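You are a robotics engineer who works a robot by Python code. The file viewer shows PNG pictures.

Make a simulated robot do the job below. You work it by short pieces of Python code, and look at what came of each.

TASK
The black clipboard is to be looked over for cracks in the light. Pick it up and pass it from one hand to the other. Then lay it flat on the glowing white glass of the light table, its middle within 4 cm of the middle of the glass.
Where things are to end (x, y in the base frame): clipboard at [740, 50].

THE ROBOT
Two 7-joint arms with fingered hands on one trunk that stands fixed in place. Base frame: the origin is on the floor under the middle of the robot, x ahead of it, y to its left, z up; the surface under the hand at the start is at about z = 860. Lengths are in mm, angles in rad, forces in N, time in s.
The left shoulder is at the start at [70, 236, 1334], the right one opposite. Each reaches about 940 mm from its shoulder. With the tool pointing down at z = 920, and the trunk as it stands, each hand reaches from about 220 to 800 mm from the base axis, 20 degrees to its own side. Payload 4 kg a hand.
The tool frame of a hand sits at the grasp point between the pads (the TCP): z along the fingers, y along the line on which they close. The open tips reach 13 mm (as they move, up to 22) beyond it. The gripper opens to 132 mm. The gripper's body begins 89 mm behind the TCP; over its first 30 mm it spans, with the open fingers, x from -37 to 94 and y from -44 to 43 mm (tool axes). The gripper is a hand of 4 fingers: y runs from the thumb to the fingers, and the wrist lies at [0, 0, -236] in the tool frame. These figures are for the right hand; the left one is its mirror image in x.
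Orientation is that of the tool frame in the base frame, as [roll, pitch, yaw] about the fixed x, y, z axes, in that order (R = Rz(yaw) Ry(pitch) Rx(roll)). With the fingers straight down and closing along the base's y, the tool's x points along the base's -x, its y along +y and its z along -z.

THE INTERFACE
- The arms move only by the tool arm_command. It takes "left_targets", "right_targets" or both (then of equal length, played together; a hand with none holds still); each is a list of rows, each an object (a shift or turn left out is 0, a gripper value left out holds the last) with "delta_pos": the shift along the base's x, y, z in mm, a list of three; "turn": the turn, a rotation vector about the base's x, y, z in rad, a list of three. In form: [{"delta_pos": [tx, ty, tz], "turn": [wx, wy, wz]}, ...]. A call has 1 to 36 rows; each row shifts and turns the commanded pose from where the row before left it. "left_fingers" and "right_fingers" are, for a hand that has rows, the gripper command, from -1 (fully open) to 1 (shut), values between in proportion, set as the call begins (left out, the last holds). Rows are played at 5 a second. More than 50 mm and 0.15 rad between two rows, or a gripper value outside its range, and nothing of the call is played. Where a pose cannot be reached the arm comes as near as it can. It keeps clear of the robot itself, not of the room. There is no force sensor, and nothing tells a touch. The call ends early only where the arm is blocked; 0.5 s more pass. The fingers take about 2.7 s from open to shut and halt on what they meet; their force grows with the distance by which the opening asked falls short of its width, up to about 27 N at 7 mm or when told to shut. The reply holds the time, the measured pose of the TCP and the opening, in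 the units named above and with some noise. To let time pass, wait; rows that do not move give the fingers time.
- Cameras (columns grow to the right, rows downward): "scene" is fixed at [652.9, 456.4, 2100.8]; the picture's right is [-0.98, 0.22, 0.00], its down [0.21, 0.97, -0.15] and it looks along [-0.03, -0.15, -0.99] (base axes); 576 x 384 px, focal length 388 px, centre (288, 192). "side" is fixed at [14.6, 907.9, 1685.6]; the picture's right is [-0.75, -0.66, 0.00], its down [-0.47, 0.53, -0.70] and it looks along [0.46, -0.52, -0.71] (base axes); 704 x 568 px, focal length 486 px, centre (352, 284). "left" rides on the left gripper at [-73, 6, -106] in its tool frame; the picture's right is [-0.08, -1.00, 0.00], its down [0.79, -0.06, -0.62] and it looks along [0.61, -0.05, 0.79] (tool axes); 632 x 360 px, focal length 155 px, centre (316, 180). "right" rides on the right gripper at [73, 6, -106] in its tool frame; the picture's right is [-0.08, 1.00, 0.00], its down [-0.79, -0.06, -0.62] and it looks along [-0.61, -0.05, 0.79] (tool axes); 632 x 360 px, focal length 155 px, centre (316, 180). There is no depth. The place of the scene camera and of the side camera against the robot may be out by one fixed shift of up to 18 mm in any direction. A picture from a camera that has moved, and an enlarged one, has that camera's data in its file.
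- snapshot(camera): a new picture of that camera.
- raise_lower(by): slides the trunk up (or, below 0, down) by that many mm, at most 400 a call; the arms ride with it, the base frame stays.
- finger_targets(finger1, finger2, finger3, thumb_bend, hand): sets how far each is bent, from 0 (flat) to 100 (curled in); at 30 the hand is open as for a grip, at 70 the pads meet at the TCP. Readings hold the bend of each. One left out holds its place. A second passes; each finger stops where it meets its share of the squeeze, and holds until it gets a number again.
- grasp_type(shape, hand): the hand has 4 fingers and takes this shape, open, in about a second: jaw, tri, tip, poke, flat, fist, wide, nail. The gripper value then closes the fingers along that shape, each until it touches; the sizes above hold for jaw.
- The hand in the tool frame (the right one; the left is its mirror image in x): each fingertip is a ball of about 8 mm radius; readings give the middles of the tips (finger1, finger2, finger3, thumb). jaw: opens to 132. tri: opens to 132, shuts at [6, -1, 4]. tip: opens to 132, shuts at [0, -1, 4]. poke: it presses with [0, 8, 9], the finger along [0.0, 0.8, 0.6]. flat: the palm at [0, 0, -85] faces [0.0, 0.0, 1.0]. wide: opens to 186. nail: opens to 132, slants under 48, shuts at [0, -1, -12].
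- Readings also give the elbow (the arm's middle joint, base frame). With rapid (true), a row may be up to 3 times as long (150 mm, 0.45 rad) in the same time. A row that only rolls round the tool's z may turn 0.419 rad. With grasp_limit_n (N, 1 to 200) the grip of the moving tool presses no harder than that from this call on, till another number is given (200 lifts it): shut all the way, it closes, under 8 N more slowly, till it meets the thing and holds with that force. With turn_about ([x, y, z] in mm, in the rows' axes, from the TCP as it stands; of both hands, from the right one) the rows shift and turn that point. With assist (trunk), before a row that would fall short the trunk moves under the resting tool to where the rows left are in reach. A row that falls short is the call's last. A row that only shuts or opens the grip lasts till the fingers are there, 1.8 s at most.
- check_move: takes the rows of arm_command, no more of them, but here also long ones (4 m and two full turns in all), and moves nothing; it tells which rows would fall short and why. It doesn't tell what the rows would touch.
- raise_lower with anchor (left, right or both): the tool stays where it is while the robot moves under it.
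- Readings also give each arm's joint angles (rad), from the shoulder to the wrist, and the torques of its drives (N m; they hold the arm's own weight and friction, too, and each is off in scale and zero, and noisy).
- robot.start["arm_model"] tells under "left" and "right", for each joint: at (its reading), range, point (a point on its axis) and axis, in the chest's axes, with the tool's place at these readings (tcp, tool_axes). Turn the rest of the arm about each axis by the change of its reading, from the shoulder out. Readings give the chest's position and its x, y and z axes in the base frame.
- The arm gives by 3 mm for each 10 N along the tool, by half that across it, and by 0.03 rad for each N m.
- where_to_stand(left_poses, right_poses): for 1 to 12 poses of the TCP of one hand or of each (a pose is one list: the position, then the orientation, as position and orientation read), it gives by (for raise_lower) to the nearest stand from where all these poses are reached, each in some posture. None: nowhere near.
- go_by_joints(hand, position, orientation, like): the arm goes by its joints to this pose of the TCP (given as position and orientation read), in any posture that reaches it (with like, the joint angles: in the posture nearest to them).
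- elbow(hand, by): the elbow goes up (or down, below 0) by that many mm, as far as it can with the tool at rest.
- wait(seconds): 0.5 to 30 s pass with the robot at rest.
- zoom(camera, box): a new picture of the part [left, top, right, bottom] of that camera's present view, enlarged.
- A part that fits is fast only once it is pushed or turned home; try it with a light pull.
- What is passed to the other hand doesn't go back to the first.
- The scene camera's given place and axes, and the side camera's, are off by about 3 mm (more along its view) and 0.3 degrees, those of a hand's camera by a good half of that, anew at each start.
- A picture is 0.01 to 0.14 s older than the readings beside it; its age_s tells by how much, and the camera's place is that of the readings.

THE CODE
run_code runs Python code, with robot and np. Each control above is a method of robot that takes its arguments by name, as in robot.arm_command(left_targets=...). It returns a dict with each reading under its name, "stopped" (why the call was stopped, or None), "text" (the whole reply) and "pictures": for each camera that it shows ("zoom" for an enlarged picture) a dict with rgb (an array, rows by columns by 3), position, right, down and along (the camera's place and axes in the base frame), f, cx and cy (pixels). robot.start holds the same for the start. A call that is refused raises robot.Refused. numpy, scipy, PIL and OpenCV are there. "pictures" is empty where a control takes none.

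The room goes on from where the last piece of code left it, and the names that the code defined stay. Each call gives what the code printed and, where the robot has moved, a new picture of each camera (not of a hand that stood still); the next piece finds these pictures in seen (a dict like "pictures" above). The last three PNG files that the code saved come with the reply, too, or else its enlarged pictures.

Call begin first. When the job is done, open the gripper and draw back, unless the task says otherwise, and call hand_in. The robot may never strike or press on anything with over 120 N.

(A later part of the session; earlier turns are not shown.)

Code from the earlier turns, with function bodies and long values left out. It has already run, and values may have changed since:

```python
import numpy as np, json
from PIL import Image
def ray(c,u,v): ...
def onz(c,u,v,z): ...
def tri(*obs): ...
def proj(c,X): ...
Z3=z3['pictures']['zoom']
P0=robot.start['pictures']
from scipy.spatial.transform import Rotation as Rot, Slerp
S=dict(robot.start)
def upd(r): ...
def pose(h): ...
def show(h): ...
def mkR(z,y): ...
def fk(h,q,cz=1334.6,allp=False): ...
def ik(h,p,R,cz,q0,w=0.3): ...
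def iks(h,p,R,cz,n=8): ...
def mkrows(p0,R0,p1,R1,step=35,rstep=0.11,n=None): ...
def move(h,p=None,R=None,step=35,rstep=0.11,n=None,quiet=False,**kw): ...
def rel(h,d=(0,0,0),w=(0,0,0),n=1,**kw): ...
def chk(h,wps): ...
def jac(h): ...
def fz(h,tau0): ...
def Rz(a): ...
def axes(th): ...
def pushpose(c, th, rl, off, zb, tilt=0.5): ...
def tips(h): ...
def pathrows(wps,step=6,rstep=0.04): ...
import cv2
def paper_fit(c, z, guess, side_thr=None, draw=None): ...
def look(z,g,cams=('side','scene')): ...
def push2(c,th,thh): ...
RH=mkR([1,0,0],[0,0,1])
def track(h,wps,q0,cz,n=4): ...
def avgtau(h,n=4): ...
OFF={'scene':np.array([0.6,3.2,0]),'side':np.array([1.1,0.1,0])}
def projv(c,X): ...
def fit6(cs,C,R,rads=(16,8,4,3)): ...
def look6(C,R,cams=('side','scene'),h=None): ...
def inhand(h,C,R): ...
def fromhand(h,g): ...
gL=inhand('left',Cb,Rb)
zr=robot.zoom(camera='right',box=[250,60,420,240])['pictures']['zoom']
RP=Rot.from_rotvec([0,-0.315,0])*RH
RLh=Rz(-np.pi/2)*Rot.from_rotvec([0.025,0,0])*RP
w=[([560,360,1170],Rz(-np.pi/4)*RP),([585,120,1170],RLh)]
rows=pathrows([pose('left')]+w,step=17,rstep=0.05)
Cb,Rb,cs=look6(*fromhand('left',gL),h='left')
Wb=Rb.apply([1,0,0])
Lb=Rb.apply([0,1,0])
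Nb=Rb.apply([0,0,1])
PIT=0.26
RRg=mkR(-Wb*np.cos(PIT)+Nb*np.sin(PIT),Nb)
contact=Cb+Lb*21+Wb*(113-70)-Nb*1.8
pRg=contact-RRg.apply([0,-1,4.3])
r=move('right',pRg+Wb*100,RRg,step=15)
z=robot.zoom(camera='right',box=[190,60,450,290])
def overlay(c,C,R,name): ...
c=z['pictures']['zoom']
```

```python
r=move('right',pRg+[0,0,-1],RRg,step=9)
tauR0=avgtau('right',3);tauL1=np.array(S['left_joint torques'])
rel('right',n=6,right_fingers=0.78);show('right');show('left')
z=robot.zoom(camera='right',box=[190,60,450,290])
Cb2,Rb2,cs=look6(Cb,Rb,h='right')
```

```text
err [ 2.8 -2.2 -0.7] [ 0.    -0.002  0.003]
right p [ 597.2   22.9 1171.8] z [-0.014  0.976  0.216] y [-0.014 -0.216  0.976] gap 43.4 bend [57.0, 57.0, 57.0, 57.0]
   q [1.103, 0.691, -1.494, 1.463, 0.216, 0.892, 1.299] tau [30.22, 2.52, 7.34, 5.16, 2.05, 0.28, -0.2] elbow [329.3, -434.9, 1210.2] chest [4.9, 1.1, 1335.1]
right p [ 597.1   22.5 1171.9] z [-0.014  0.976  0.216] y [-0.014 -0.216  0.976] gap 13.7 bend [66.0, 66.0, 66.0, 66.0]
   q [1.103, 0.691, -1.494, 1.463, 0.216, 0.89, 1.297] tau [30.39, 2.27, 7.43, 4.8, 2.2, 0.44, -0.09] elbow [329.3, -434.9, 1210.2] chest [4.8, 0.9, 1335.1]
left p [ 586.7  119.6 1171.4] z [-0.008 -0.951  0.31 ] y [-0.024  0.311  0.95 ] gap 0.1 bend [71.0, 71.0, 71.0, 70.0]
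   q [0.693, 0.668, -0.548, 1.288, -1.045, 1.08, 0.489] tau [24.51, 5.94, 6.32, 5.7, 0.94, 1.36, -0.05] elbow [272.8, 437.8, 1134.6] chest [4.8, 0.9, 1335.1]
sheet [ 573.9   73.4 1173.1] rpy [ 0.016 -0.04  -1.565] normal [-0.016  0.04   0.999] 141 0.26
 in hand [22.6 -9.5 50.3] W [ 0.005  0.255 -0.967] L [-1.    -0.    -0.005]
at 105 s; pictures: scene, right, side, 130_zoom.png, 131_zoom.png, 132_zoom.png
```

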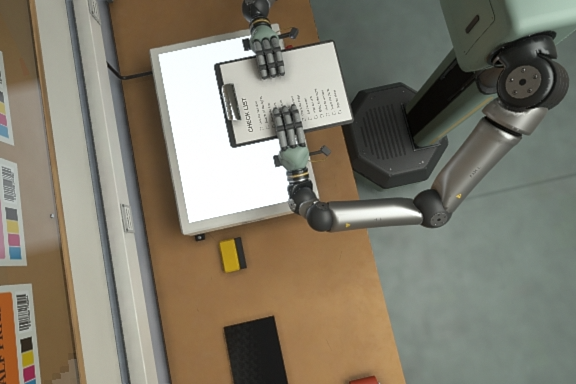

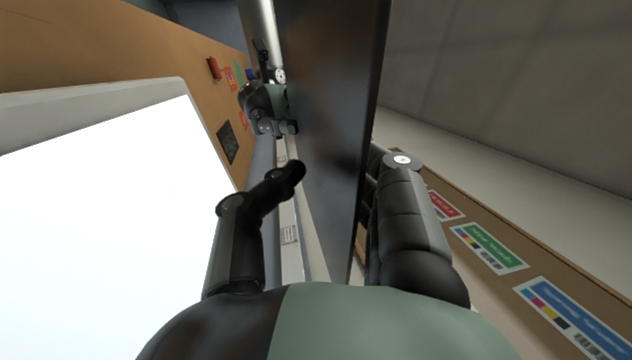

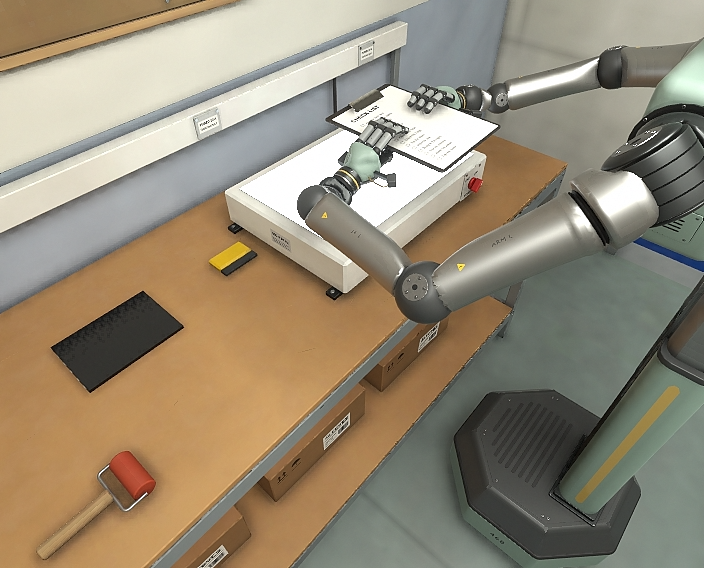

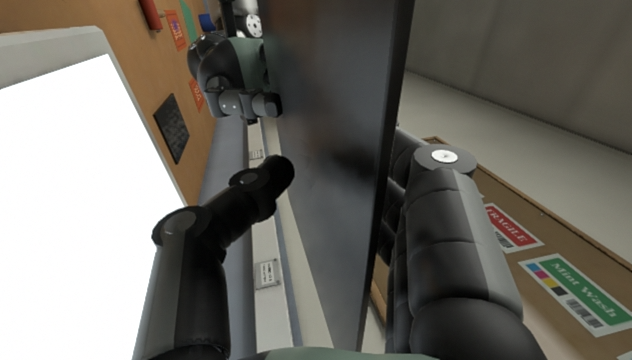

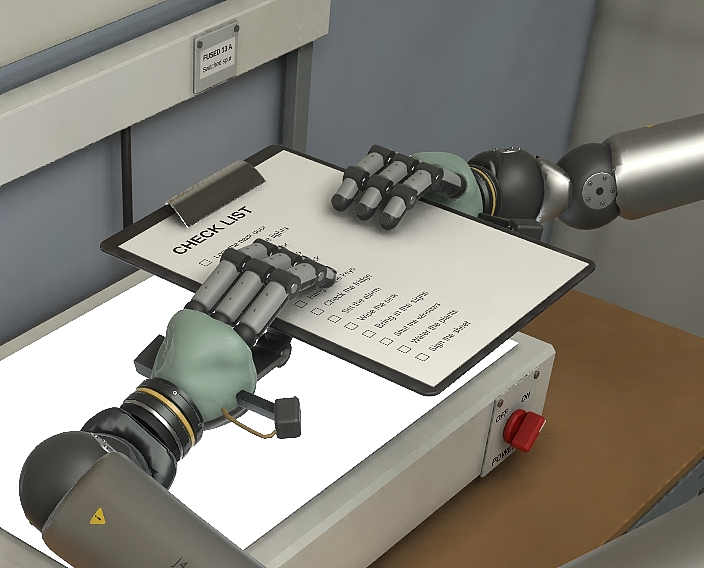

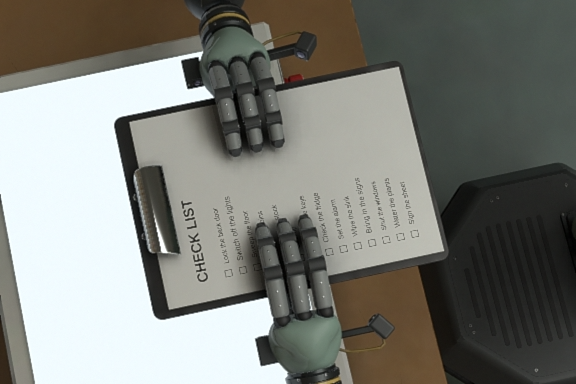

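```python
rel('right',(-2,4,1.5),n=2)
rel('right',n=10,right_fingers=1.0);show('right');show('left');print(S['right_fingertips'])
z=robot.zoom(camera='right',box=[190,60,450,290])
```

```text
right p [ 593.4   27.2 1173.4] z [-0.014  0.977  0.214] y [-0.014 -0.214  0.977] gap 0.3 bend [70.0, 70.0, 70.0, 71.0]
   q [1.107, 0.691, -1.496, 1.478, 0.211, 0.873, 1.295] tau [30.82, 3.01, 8.18, 4.68, 2.48, 0.41, -0.07] elbow [329.3, -434.9, 1210.2] chest [4.8, 0.9, 1335.1]
left p [ 586.7  119.2 1171.6] z [-0.008 -0.951  0.31 ] y [-0.024  0.311  0.95 ] gap 0.1 bend [71.0, 71.0, 71.0, 70.0]
   q [0.693, 0.667, -0.548, 1.288, -1.045, 1.079, 0.489] tau [24.04, 6.55, 6.43, 5.24, 0.94, 1.33, -0.05] elbow [272.8, 437.8, 1134.6] chest [4.8, 0.9, 1335.1]
[[23.1, 7.7, 5.3], [0.1, 8.3, 5.3], [-23.4, 7.7, 4.9], [-0.2, -7.5, 2.5]]
at 108 s; pictures: scene, right, side, 136_zoom.png
```

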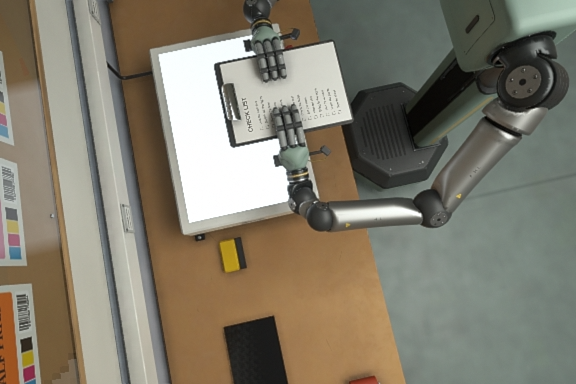

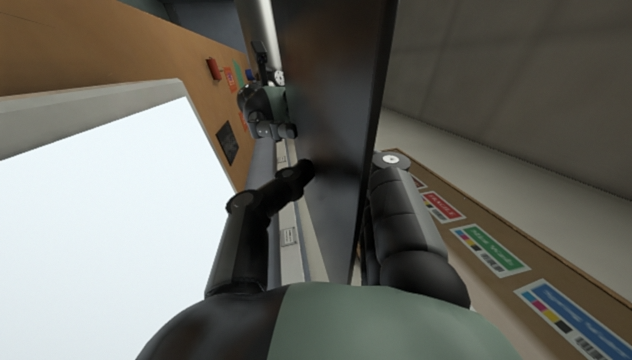

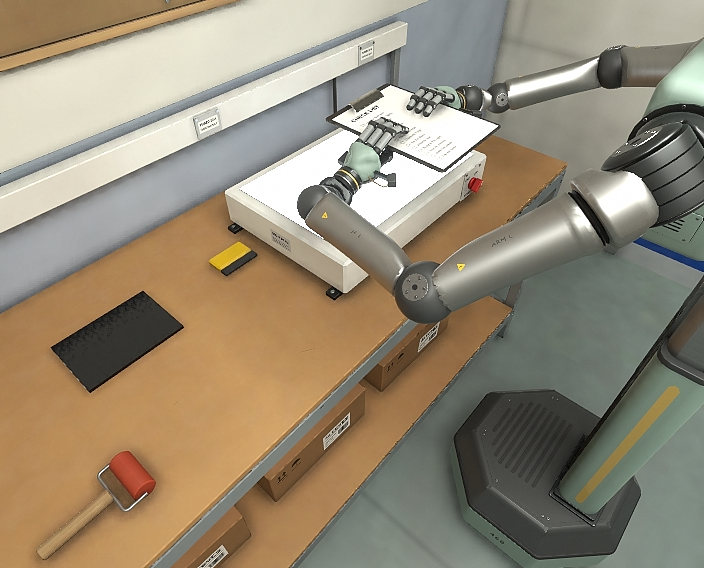

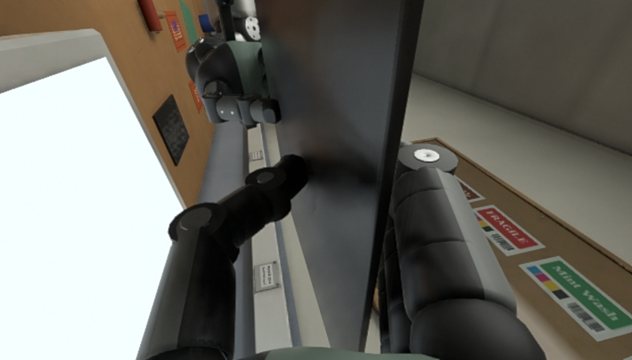

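```python
rel('right',(0,0,0),(0.03,0,0),n=2)
rel('left',n=5,left_fingers=0.8);print(S['left_finger_gap'])
rel('left',n=7,left_fingers=0.3);show('left');show('right');print(S['right_fingertips'])
Cb,Rb,cs=look6(Cb2,Rb2,h='right');gR=inhand('right',Cb,Rb)
z=robot.zoom(camera='left',box=[190,60,450,290])
```

```text
14.4
left p [ 585.9  119.8 1171.1] z [-0.009 -0.949  0.314] y [-0.025  0.314  0.949] gap 46.6 bend [56.0, 56.0, 56.0, 56.0]
   q [0.688, 0.667, -0.545, 1.292, -1.044, 1.08, 0.489] tau [22.88, 6.15, 5.41, 5.23, 0.68, 0.84, -0.03] elbow [269.9, 434.9, 1132.8] chest [4.8, 0.9, 1335.1]
right p [ 592.3   26.3 1173.2] z [-0.014  0.97   0.241] y [-0.019 -0.242  0.97 ] gap 0.3 bend [70.0, 70.0, 70.0, 71.0]
   q [1.084, 0.682, -1.48, 1.466, 0.23, 0.892, 1.295] tau [32.48, 1.55, 8.29, 5.47, 2.8, 0.58, -0.15] elbow [326.2, -432.7, 1203.3] chest [4.8, 0.9, 1335.1]
[[23.1, 7.7, 5.3], [0.1, 8.3, 5.3], [-23.4, 7.7, 4.9], [-0.2, -7.5, 2.5]]
sheet [ 573.8   71.8 1172.3] rpy [ 0.02  -0.061 -1.567] normal [-0.02   0.06   0.998] 140 0.25
 in hand [ 18.1 -11.5  44.2] W [ 0.003  0.3   -0.954] L [-1.    -0.001 -0.004]
at 115 s; pictures: scene, left, side, 141_zoom.png, 142_zoom.png, 143_zoom.png
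```

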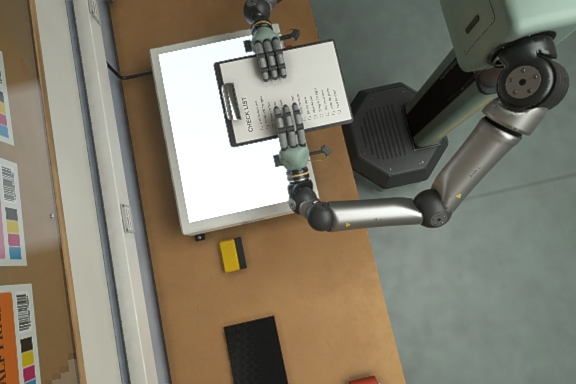

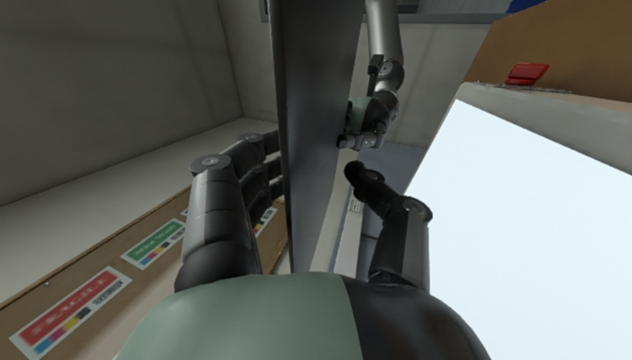

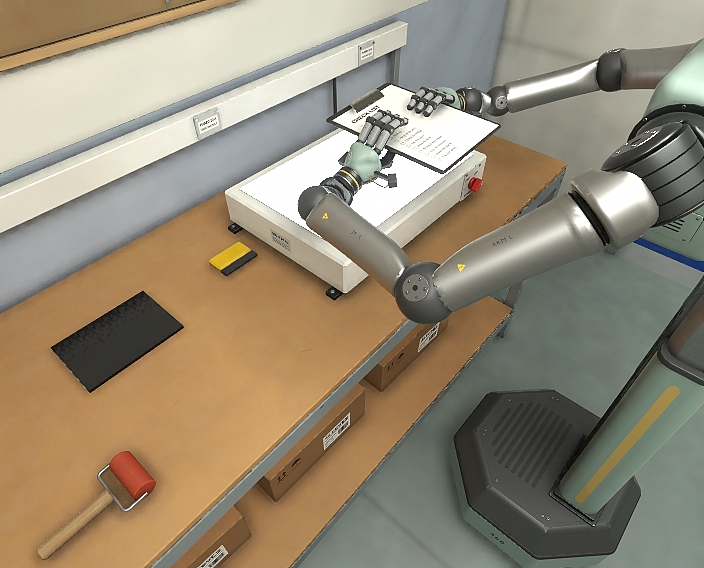

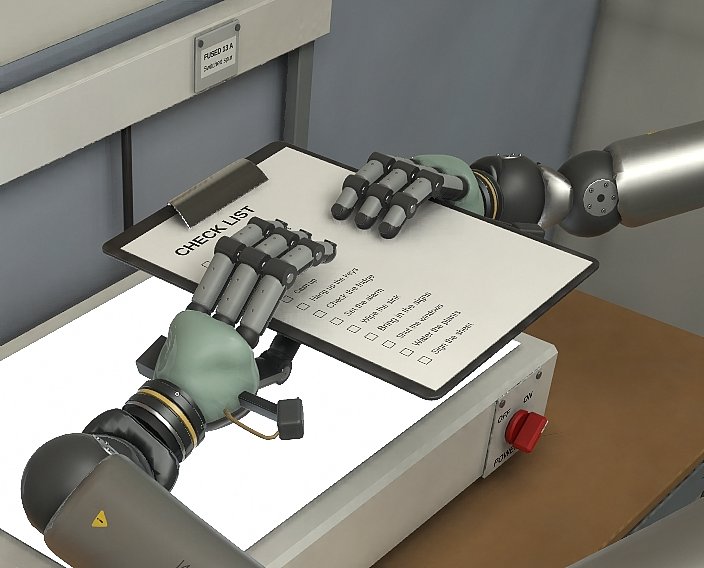

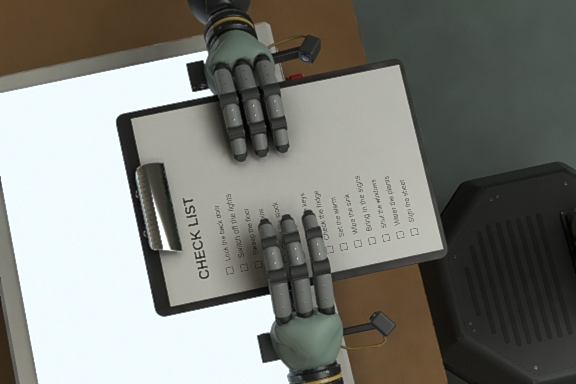

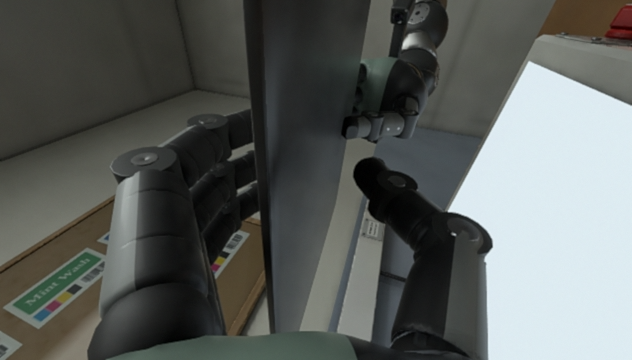

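```python
rel('left',(0,110,-5),n=10)
Rw=Rz(-1.15)*RH
chk('left',[([520,400,1170],Rw),([480,450,1080],Rw)])
r=move('left',[520,400,1170],Rw,step=25)
r=move('left',[480,450,1080],Rw,step=25)
Cb,Rb,cs=look6(*fromhand('right',gR),h='right');gR=inhand('right',Cb,Rb)
# light table measurements
zt=robot.zoom(camera='side',box=[290,200,400,310])['pictures']['zoom']
zs=robot.zoom(camera='scene',box=[260,160,350,230])['pictures']['zoom']
zlft=robot.zoom(camera='left',box=[300,0,632,190])['pictures']['zoom']
```

```text
every row is in reach
left fingertips at the last pose, as now bent (base frame): [[462.0, 436.0, 1111.0], [483.0, 445.0, 1111.0], [504.0, 455.0, 1111.0], [483.0, 446.0, 1048.0]]
err [-0.6 -2.5 -1.8] [ 0.003  0.006 -0.003]
left p [ 519.4  397.5 1168.2] z [ 0.406 -0.914 -0.005] y [ 0.006 -0.003  1.   ] gap 46.6 bend [56.0, 56.0, 56.0, 56.0]
   q [0.061, 1.11, 0.229, 1.436, -1.222, 0.991, 0.504] tau [12.01, 17.48, 6.07, 3.5, 0.74, 0.93, -0.06] elbow [108.9, 552.9, 1191.4] chest [3.4, 0.7, 1335.2]
err [0.4 2.7 0.2] [-0.003 -0.    -0.001]
left p [ 480.4  452.7 1080.2] z [ 0.408 -0.913  0.003] y [-0.     0.003  1.   ] gap 46.6 bend [56.0, 56.0, 56.0, 56.0]
   q [0.068, 1.269, -0.208, 1.192, -1.098, 1.337, 0.223] tau [11.08, 19.81, 6.55, 2.16, 0.13, 0.91, -0.07] elbow [107.5, 566.0, 1228.4] chest [3.9, 0.9, 1335.2]
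sheet [ 573.7   72.8 1172.3] rpy [ 0.022 -0.062 -1.565] normal [-0.022  0.062  0.998] 154 0.24
 in hand [ 18.9 -10.8  43.7] W [ 0.002  0.301 -0.954] L [-1.    -0.    -0.002]
at 122 s; pictures: scene, left, side, 151_zoom.png, 152_zoom.png, 153_zoom.png
```

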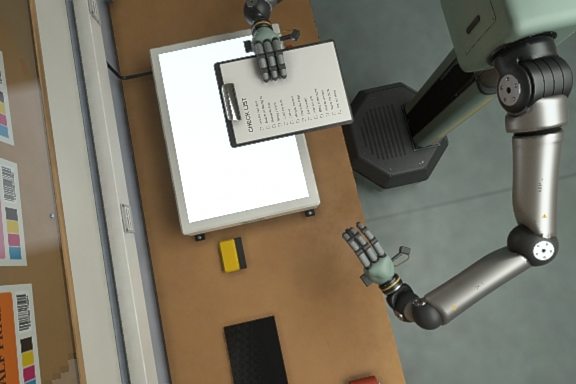

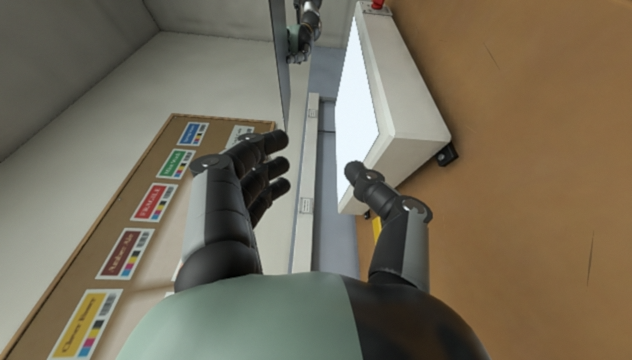

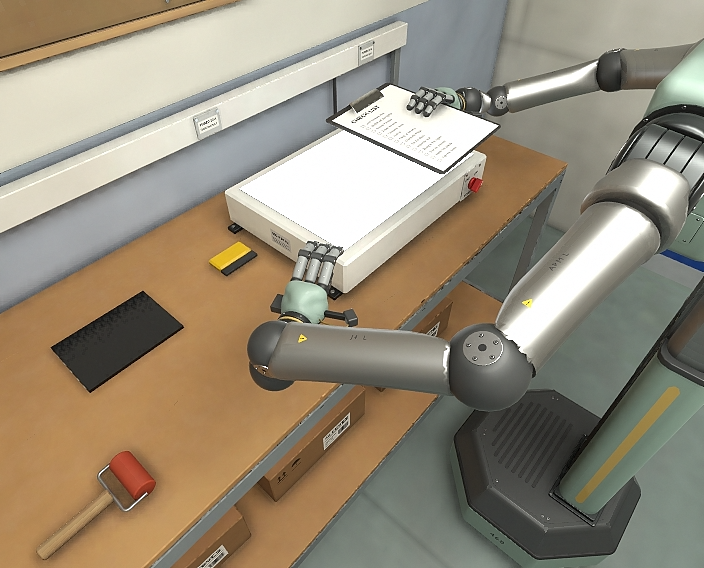

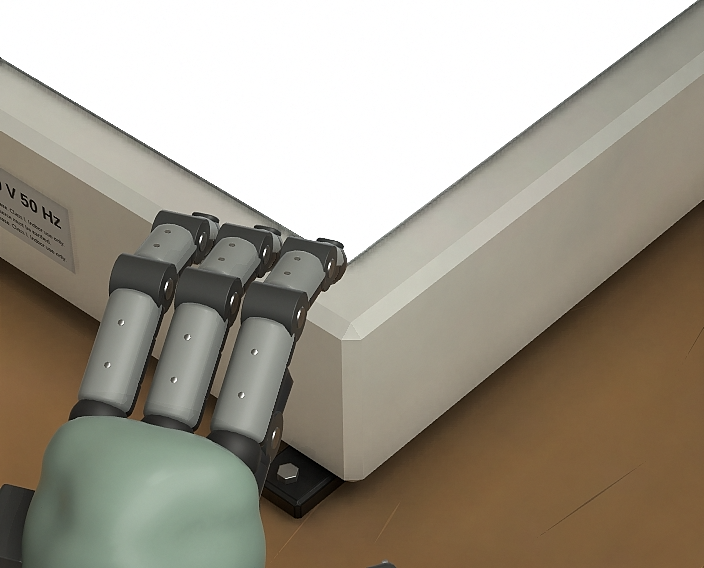

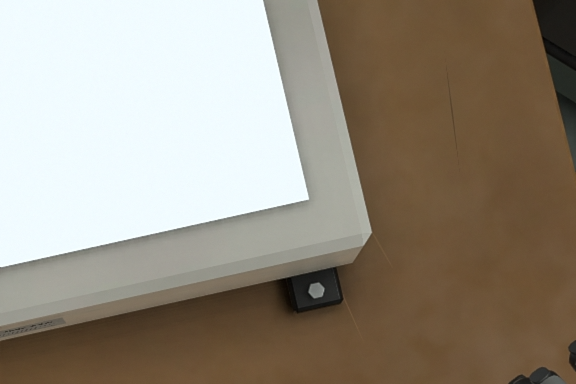

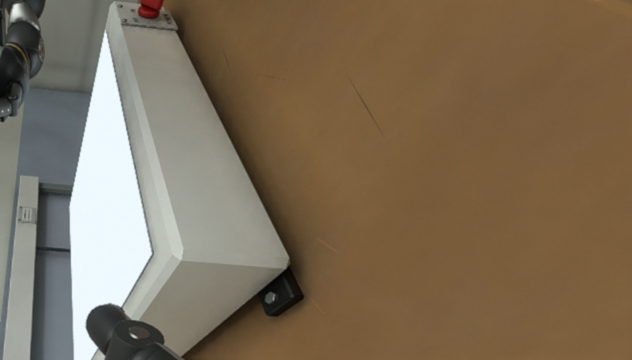

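```python
def corr(c,cam): 
    c=dict(c);c['position']=c['position']+OFF[cam];return c
zt_=corr(zt,'side');zs_=corr(zs,'scene');Z3_=corr(Z3,'side')
print('glass FL',tri((Z3_,317,385),(zs_,309,200),(zlft,152,254)),tri((Z3_,317,385),(zs_,309,200)),tri((zs_,309,200),(zlft,152,254)))
print('front face top corner',tri((zt_,360,339),(zs_,371,233),(zlft,183,253)))
print('rim top corner',tri((zt_,350,322),(zs_,362,233),(zlft,174,255)))
print('front face bottom',tri((zt_,362,480),(zlft,289,259)))
print('glass FR',tri((Z3_,601,172),(zr,212,116),(zlft,106,30)))
print('glass BR',tri((Z3_,383,83),(zr,253,326)))
print('glass BL',tri((Z3_,86,248),(corr(P0['scene'],'scene'),189,223)))
for uv in [(352,86),(500,63),(620,48)]: print(onz(zr,*uv,965))
```

```text
glass FL (array([560.5, 320.2, 971.2]), [1.4, 0.6, 1.9]) (array([559.8, 319.7, 972.3]), [0.4, 0.4]) (array([560.8, 320.8, 970.8]), [1.2, 1.2])
front face top corner (array([531.7, 344.6, 962.4]), [1.5, 1.6, 3.1])
rim top corner (array([536.9, 343.8, 967.5]), [1.1, 1.3, 2.1])
front face bottom (array([537.5, 338.1, 867.6]), [1.5, 1.5])
glass FR (array([ 564.4, -222.4,  967.3]), [1.9, 2.2, 2.4])
glass BR (array([ 924.4, -223.2,  971.1]), [0.8, 0.8])
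glass BL (array([917.6, 321.1, 973.4]), [0.0, 0.0])
[544.398 -72.436 965.   ]
[534.707  71.707 965.   ]
[530.543 181.953 965.   ]
at 122 s; pictures: none, as the robot has not moved
```

```python
RPr=Rot.from_rotvec([0,-0.30,0])*RH
w=[([560,30,1150],Rz(np.pi/4)*RPr),([510,37,1090],RPr)]
chk('right',w+[([512,37,973],RPr),([512,37,973],RH),([425,37,973],RH),([500,37,973],RH)])
chk('right',w+[([512,37,973],RH),([440,37,1020],RH),([440,37,1050],Rot.from_rotvec([0,1.1,0])*RH),([560,37,950],Rot.from_rotvec([0,1.1,0])*RH)])
```

```text
every row is in reach
right fingertips at the last pose, as now bent (base frame): [[505.0, 59.0, 983.0], [505.0, 36.0, 983.0], [505.0, 13.0, 982.0], [503.0, 36.0, 967.0]]
right hand would fall short: row 5, 6 (row 5: the arm would meet the robot's body; short by 24.0 mm and 0.873 rad; another posture of the arm reaches the last pose; with assist the robot looks for a place from which the rows are in reach)
right fingertips at the last pose, as now bent (base frame): [[569.0, 59.0, 951.0], [569.0, 36.0, 951.0], [568.0, 13.0, 951.0], [554.0, 36.0, 945.0]]
at 122 s; pictures: scene, side
```

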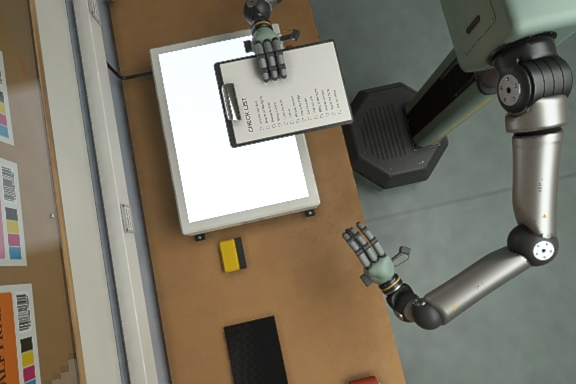

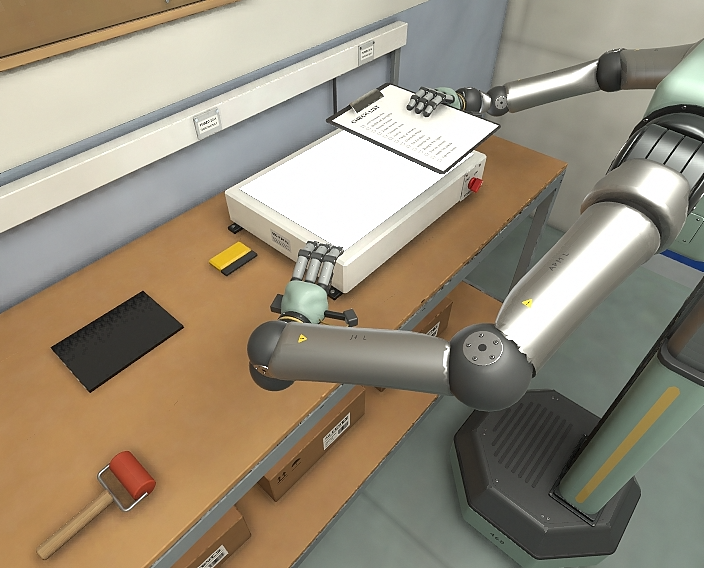

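```python
rows=pathrows([pose('right')]+w,step=12,rstep=0.05);print(len(rows))
r=upd(robot.arm_command(right_targets=rows[:36]))
if len(rows)>36 and not r['stopped']: r=upd(robot.arm_command(right_targets=rows[36:]))
show('right')
if not r['stopped']:
    r=move('right',[511,37,1008],RPr,step=10)
Cb,Rb,cs=look6(*fromhand('right',gR),h='right')
zl_=robot.zoom(camera='left',box=[270,0,470,150])
```

```text
32
right p [ 509.    36.2 1091. ] z [0.955 0.    0.295] y [-0.295 -0.     0.955] gap 0.3 bend [70.0, 70.0, 71.0, 71.0]
   q [0.169, 0.103, -1.319, 1.787, 1.312, 0.08, -0.106] tau [13.69, -6.52, 1.25, 12.12, 0.01, 1.97, -0.1] elbow [137.6, -241.9, 989.8] chest [1.7, 3.5, 1333.8]
err [ 0.2 -0.1 -0.8] [ 0.    -0.002  0.   ]
right p [ 511.2   36.9 1007.2] z [0.955 0.    0.297] y [-0.297 -0.     0.955] gap 0.3 bend [70.0, 70.0, 71.0, 71.0]
   q [0.038, 0.037, -1.178, 1.52, 1.201, 0.283, 0.087] tau [11.35, -7.11, 0.74, 13.53, 0.46, 1.8, -0.19] elbow [95.6, -219.8, 986.7] chest [1.7, 3.4, 1333.9]
sheet [ 553.9   57.7 1010.7] rpy [-0.008  0.001  3.132] normal [-0.001 -0.008  1.   ] 155 0.21
 in hand [20.8 -9.3 41.9] W [ 0.01   0.297 -0.955] L [-1.    -0.005 -0.012]
at 131 s; pictures: scene, right, side, 160_zoom.png, 161_zoom.png, 162_zoom.png
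```

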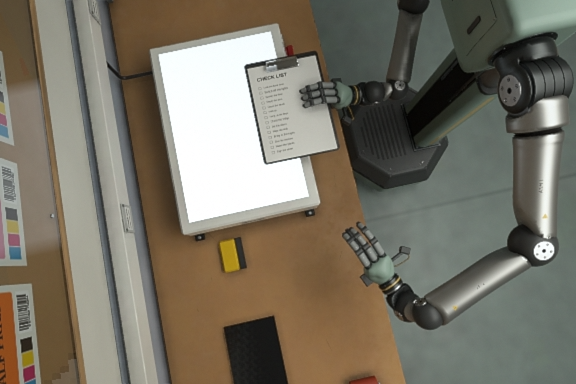

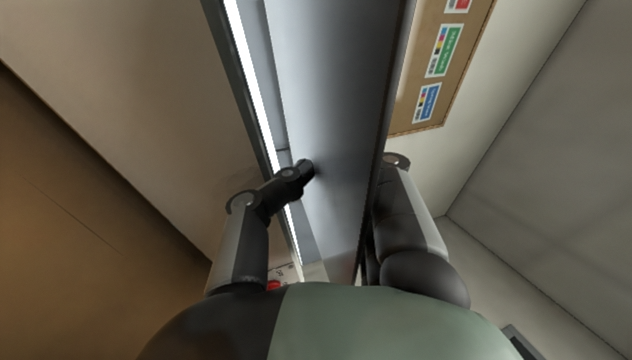

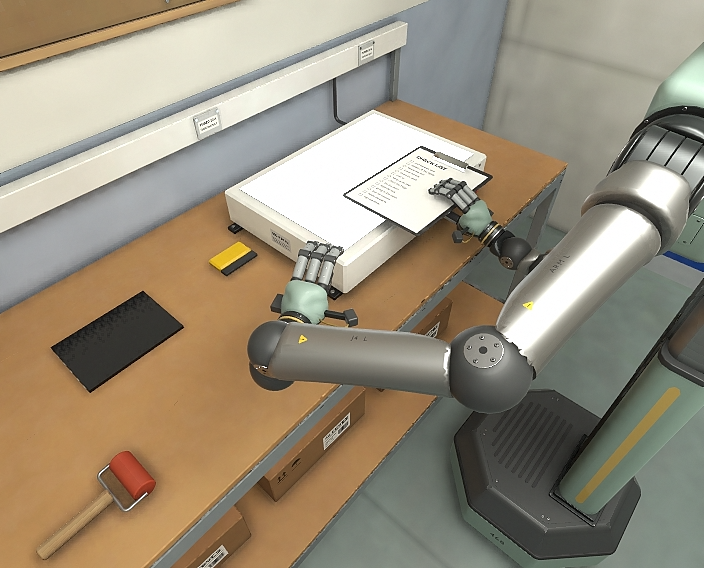

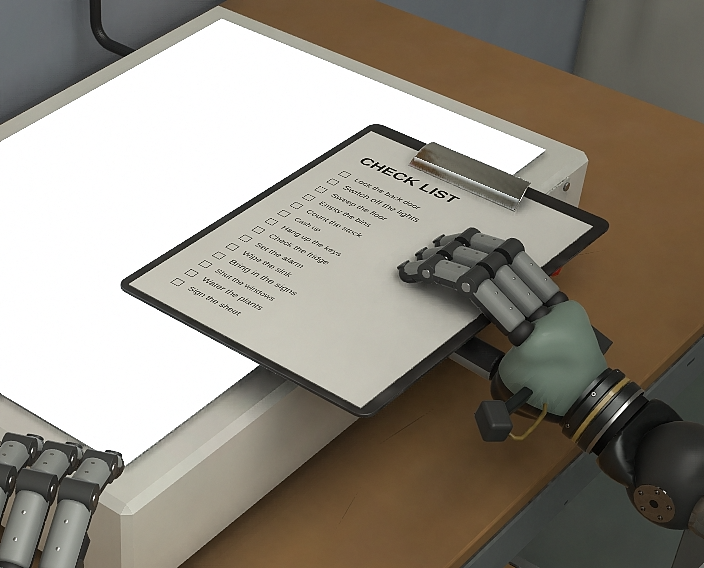

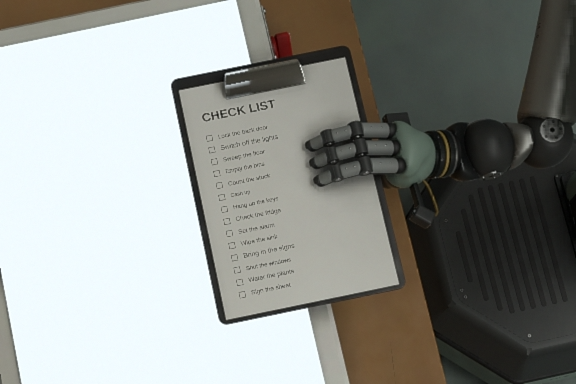

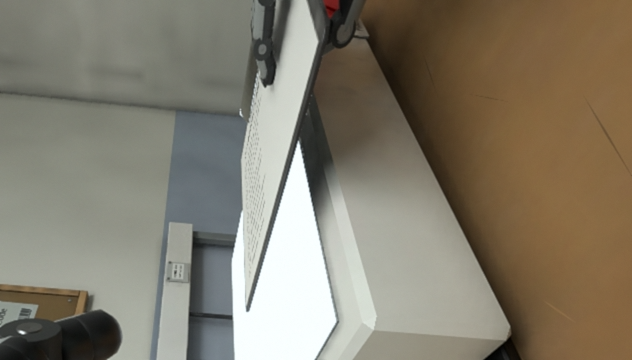

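```python
rel('right',(2,0,-28),n=9);show('right')
Cb,Rb,cs=look6(Cb+[2,0,-28],Rb,h='right')
tauR1=avgtau('right',3)
for i in range(3):
    rel('right',(0,0,-2),n=2)
    print(S['right_position'],round(fz('right',tauR1),1),S['right_joint torques'])
    Cb,Rb,cs=look6(Cb,Rb,h='right')
zl_=robot.zoom(camera='left',box=[300,0,420,110])
z=robot.zoom(camera='right',box=[220,60,420,290])
```

```text
right p [512.2  35.7 981.2] z [0.955 0.    0.295] y [-0.295 -0.     0.955] gap 0.3 bend [70.0, 70.0, 71.0, 71.0]
   q [0.028, 0.007, -1.148, 1.414, 1.196, 0.335, 0.162] tau [11.88, -7.29, -0.22, 12.36, 0.78, 2.01, -0.12] elbow [94.3, -209.2, 985.3] chest [1.7, 3.5, 1333.9]
sheet [556.3  57.  984. ] rpy [-0.009 -0.     3.132] normal [ 0.    -0.009  1.   ] 155 0.18
 in hand [ 21.3 -10.3  42.9] W [ 0.009  0.296 -0.955] L [-1.    -0.006 -0.012]
[512.5, 36.4, 979.1] 0.0 [11.76, -7.65, -0.03, 12.38, 0.69, 2.01, -0.08]
sheet [555.8  56.2 982.8] rpy [-0.009 -0.     3.132] normal [ 0.    -0.009  1.   ] 155 0.2
 in hand [19.8 -9.3 42.5] W [ 0.01   0.296 -0.955] L [-1.    -0.006 -0.012]
[512.7, 35.3, 975.9] 0.0 [11.88, -7.68, 0.46, 12.48, 0.77, 1.94, -0.01]
sheet [556.5  56.5 980.3] rpy [-0.008 -0.001  3.132] normal [ 0.001 -0.008  1.   ] 155 0.2
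 in hand [21.2 -8.8 43.2] W [ 0.01   0.296 -0.955] L [-1.    -0.005 -0.012]
[512.9, 36.9, 973.7] -0.4 [11.57, -7.72, 0.37, 13.25, 0.85, 1.8, -0.02]
sheet [556.4  57.1 977.6] rpy [0.005 0.003 3.137] normal [-0.003  0.005  1.   ] 155 0.21
 in hand [20.2 -9.1 42.7] W [ 0.005  0.293 -0.956] L [-1.     0.005 -0.003]
at 136 s; pictures: scene, right, side, 178_zoom.png, 179_zoom.png, 180_zoom.png
```

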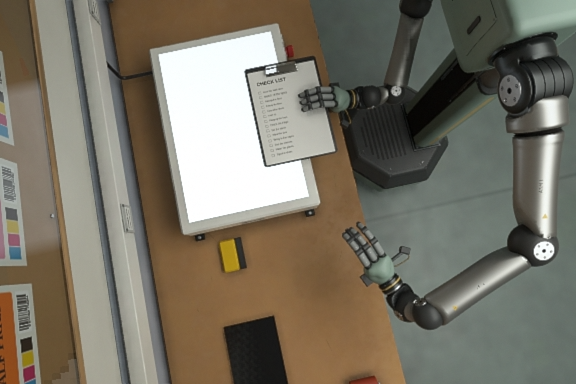

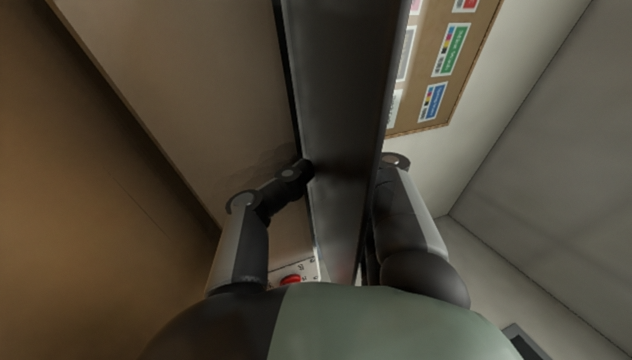

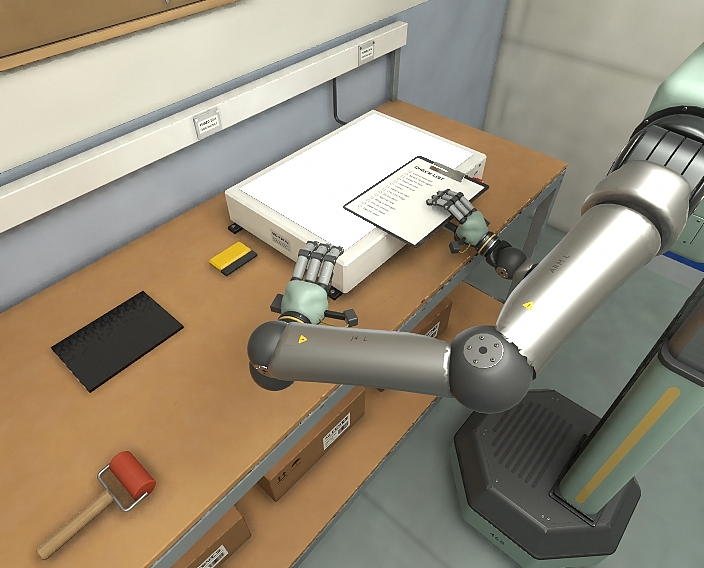

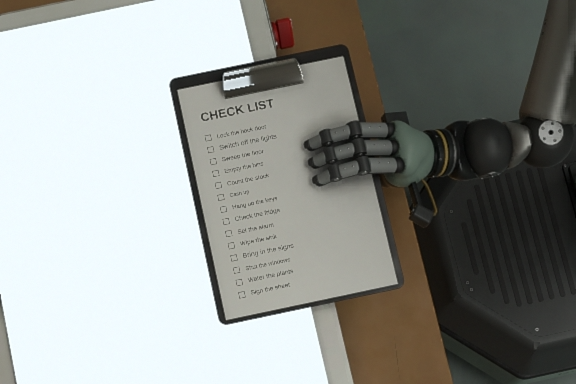

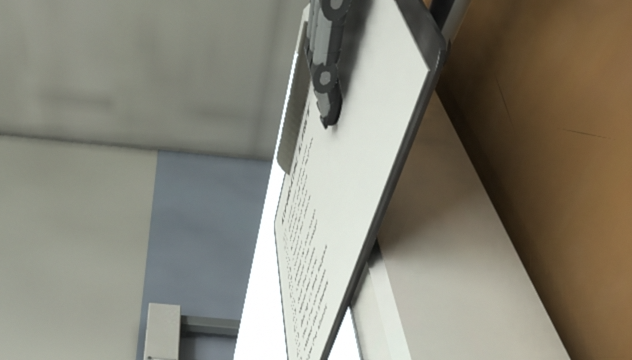

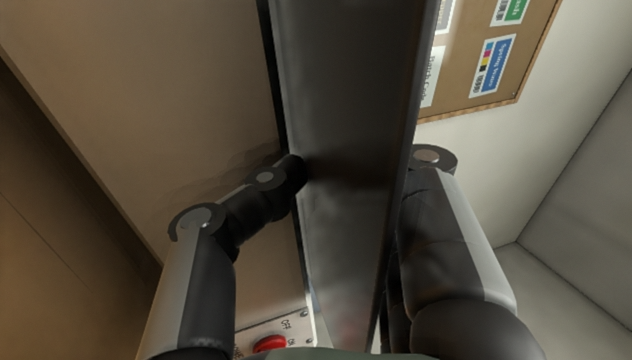

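```python
for i in range(3):
    rel('right',(0,0,-1),n=2)
    print(S['right_position'],round(fz('right',tauR1),1),S['right_joint torques'])
    Cb,Rb,cs=look6(Cb,Rb,h='right')
    if Rb.apply([0,0,1])[0]<-0.012: break
z=robot.zoom(camera='right',box=[220,60,420,290])
```

```text
[512.5, 36.6, 973.8] 1.5 [11.37, -7.5, 0.15, 11.67, 0.79, 1.67, -0.14]
sheet [557.   57.1 977.5] rpy [0.006 0.022 3.135] normal [-0.022  0.006  1.   ] 155 0.21
 in hand [20.5 -9.7 43.6] W [ 0.006  0.276 -0.961] L [-1.     0.007 -0.004]
at 137 s; pictures: scene, side, 183_zoom.png, 184_zoom.png, 185_zoom.png
```

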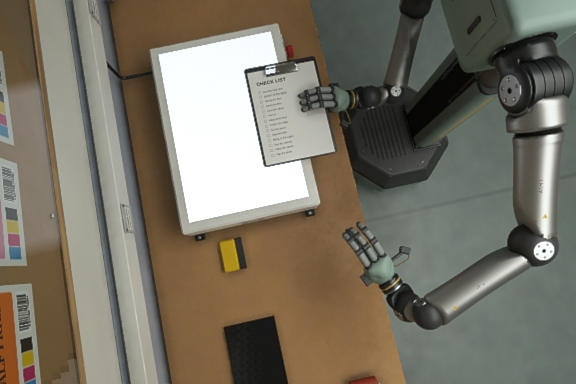

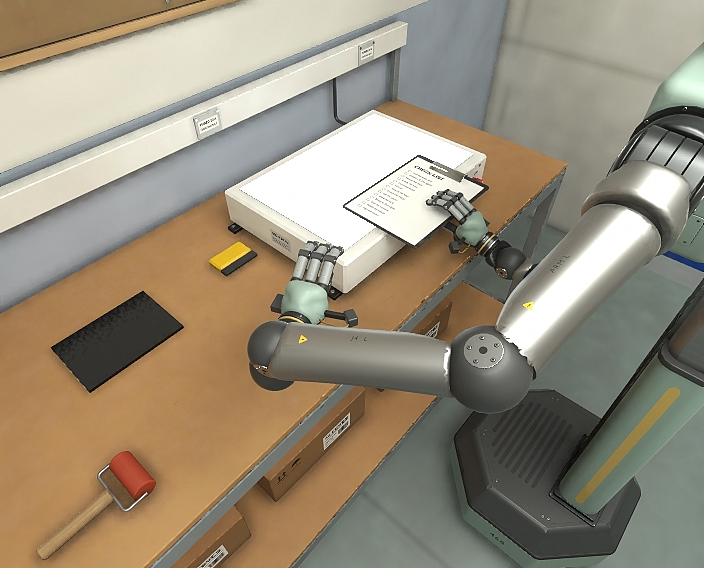

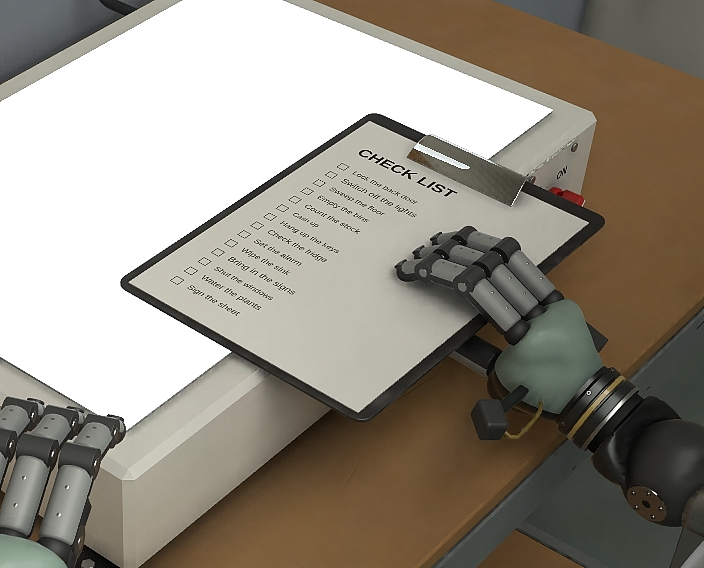

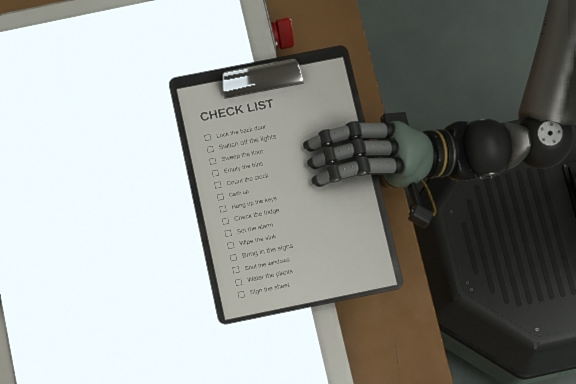

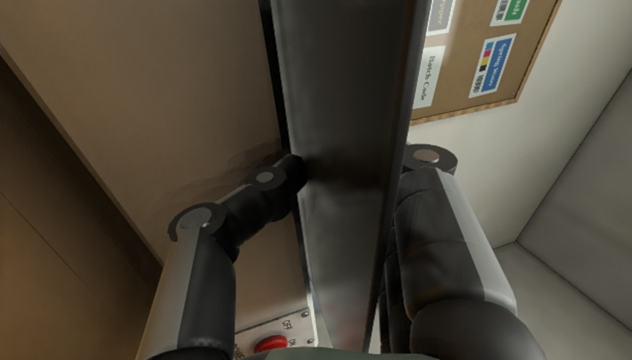

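```python
rel('right',(0,0,1),n=1)
p,R=pose('right');ta=R.apply([0,0.2,3.9]).tolist()
r=rel('right',(0,0,0),(0,0.297,0),n=12,turn_about=ta);show('right')
Cb,Rb,cs=look6(Cb,Rb,h='right')
rel('right',(5,0,0),n=3);show('right');print(tips('right'))
Cb,Rb,cs=look6(Cb,Rb,h='right')
z=robot.zoom(camera='right',box=[220,60,420,290])
```

```text
right p [511.9  34.  974.3] z [1.    0.001 0.008] y [-0.008 -0.001  1.   ] gap 0.1 bend [71.0, 71.0, 71.0, 70.0]
   q [-0.017, 0.044, -1.134, 1.679, 1.134, -0.017, -0.049] tau [9.59, -4.9, -0.32, 11.34, 0.39, 0.98, -0.08] elbow [75.3, -222.7, 988.6] chest [2.5, 4.1, 1334.1]
sheet [556.3  56.7 977.5] rpy [0.006 0.021 3.137] normal [-0.021  0.006  1.   ] 152 0.19
 in hand [22.6  2.8 44.5] W [ 0.005 -0.013 -1.   ] L [-1.     0.007 -0.006]
right p [515.5  36.7 976. ] z [1.    0.001 0.006] y [-0.006 -0.001  1.   ] gap 0.2 bend [71.0, 71.0, 71.0, 70.0]
   q [-0.012, 0.04, -1.129, 1.674, 1.129, -0.024, -0.047] tau [12.78, -6.79, 1.13, 10.85, -0.16, 0.97, -0.05] elbow [77.6, -222.0, 985.9] chest [1.3, 3.9, 1334.3]
[[519.6  60.  982.7]
 [520.   37.3 982.9]
 [519.5  13.9 983.7]
 [519.9  36.  967. ]]
sheet [559.1  56.6 977.6] rpy [0.006 0.014 3.133] normal [-0.014  0.006  1.   ] 152 0.2
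 in hand [19.8  1.3 43.7] W [ 0.01  -0.008 -1.   ] L [-1.     0.007 -0.01 ]
at 142 s; pictures: scene, right, side, 192_zoom.png, 193_zoom.png, 194_zoom.png
```

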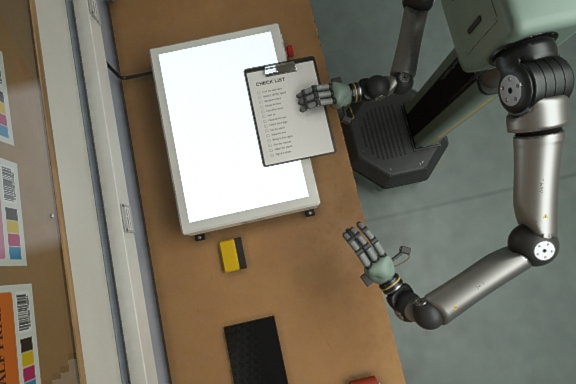

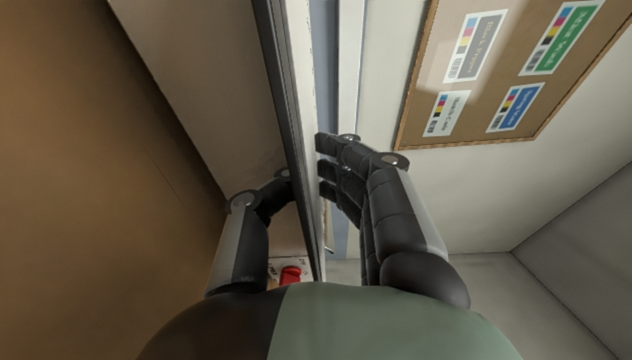

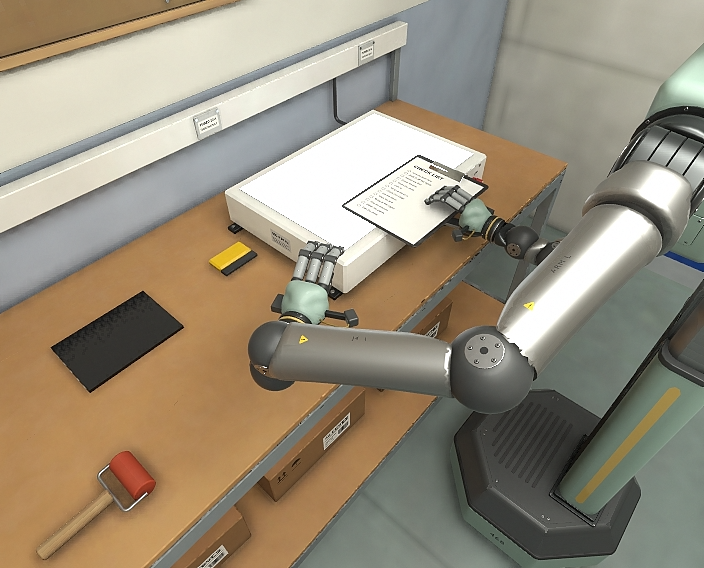

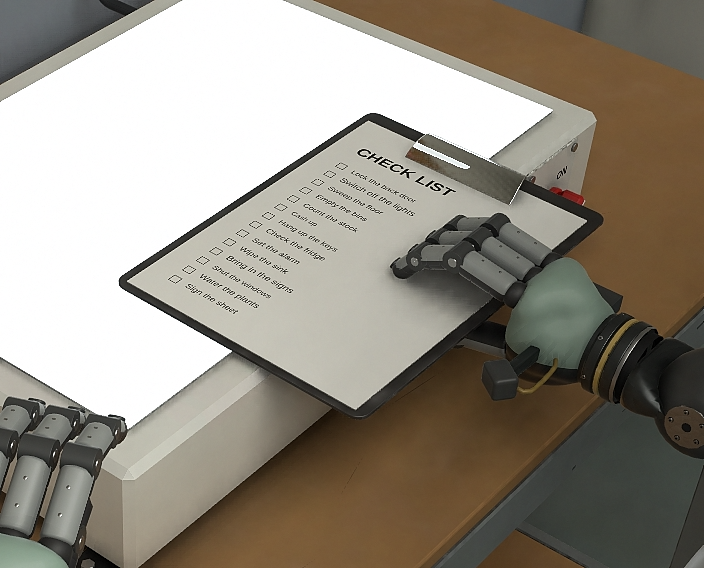

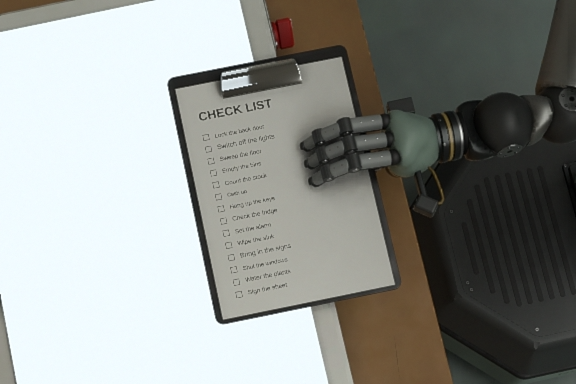

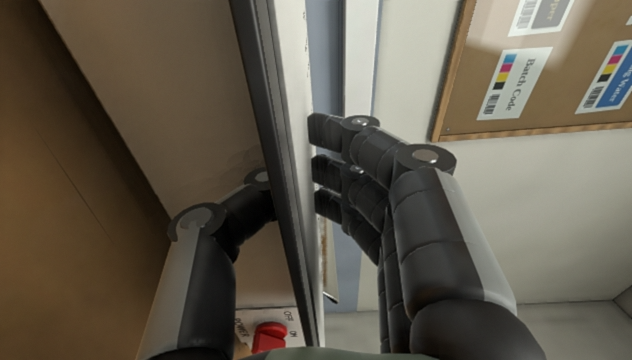

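```python
rel('right',(-1,0,1),n=1);print(S['right_joint torques'])
rel('right',(0,0,2),n=6,right_fingers=0.83);show('right');print(tips('right'))
Cb,Rb,cs=look6(Cb,Rb,h='right')
z=robot.zoom(camera='right',box=[220,60,420,290])
```

```text
[12.87, -6.16, 0.98, 12.78, 0.05, 1.52, -0.22]
right p [516.   34.9 978.5] z [ 1.    -0.001  0.005] y [-0.005  0.     1.   ] gap 11.2 bend [68.0, 68.0, 68.0, 67.0]
   q [-0.014, 0.042, -1.129, 1.688, 1.131, -0.031, -0.059] tau [11.89, -6.35, 1.01, 12.18, -0.04, 1.39, -0.17] elbow [77.6, -222.0, 985.9] chest [1.6, 3.8, 1334.3]
[[520.3  57.8 990. ]
 [520.3  34.7 991.5]
 [520.3  12.1 990.5]
 [520.3  34.7 962. ]]
sheet [559.   56.6 977.5] rpy [0.006 0.034 3.133] normal [-0.034  0.006  0.999] 154 0.23
 in hand [21.8 -1.2 43. ] W [ 0.008 -0.03  -1.   ] L [-1.     0.006 -0.008]
at 145 s; pictures: scene, right, side, 198_zoom.png, 199_zoom.png, 200_zoom.png
```

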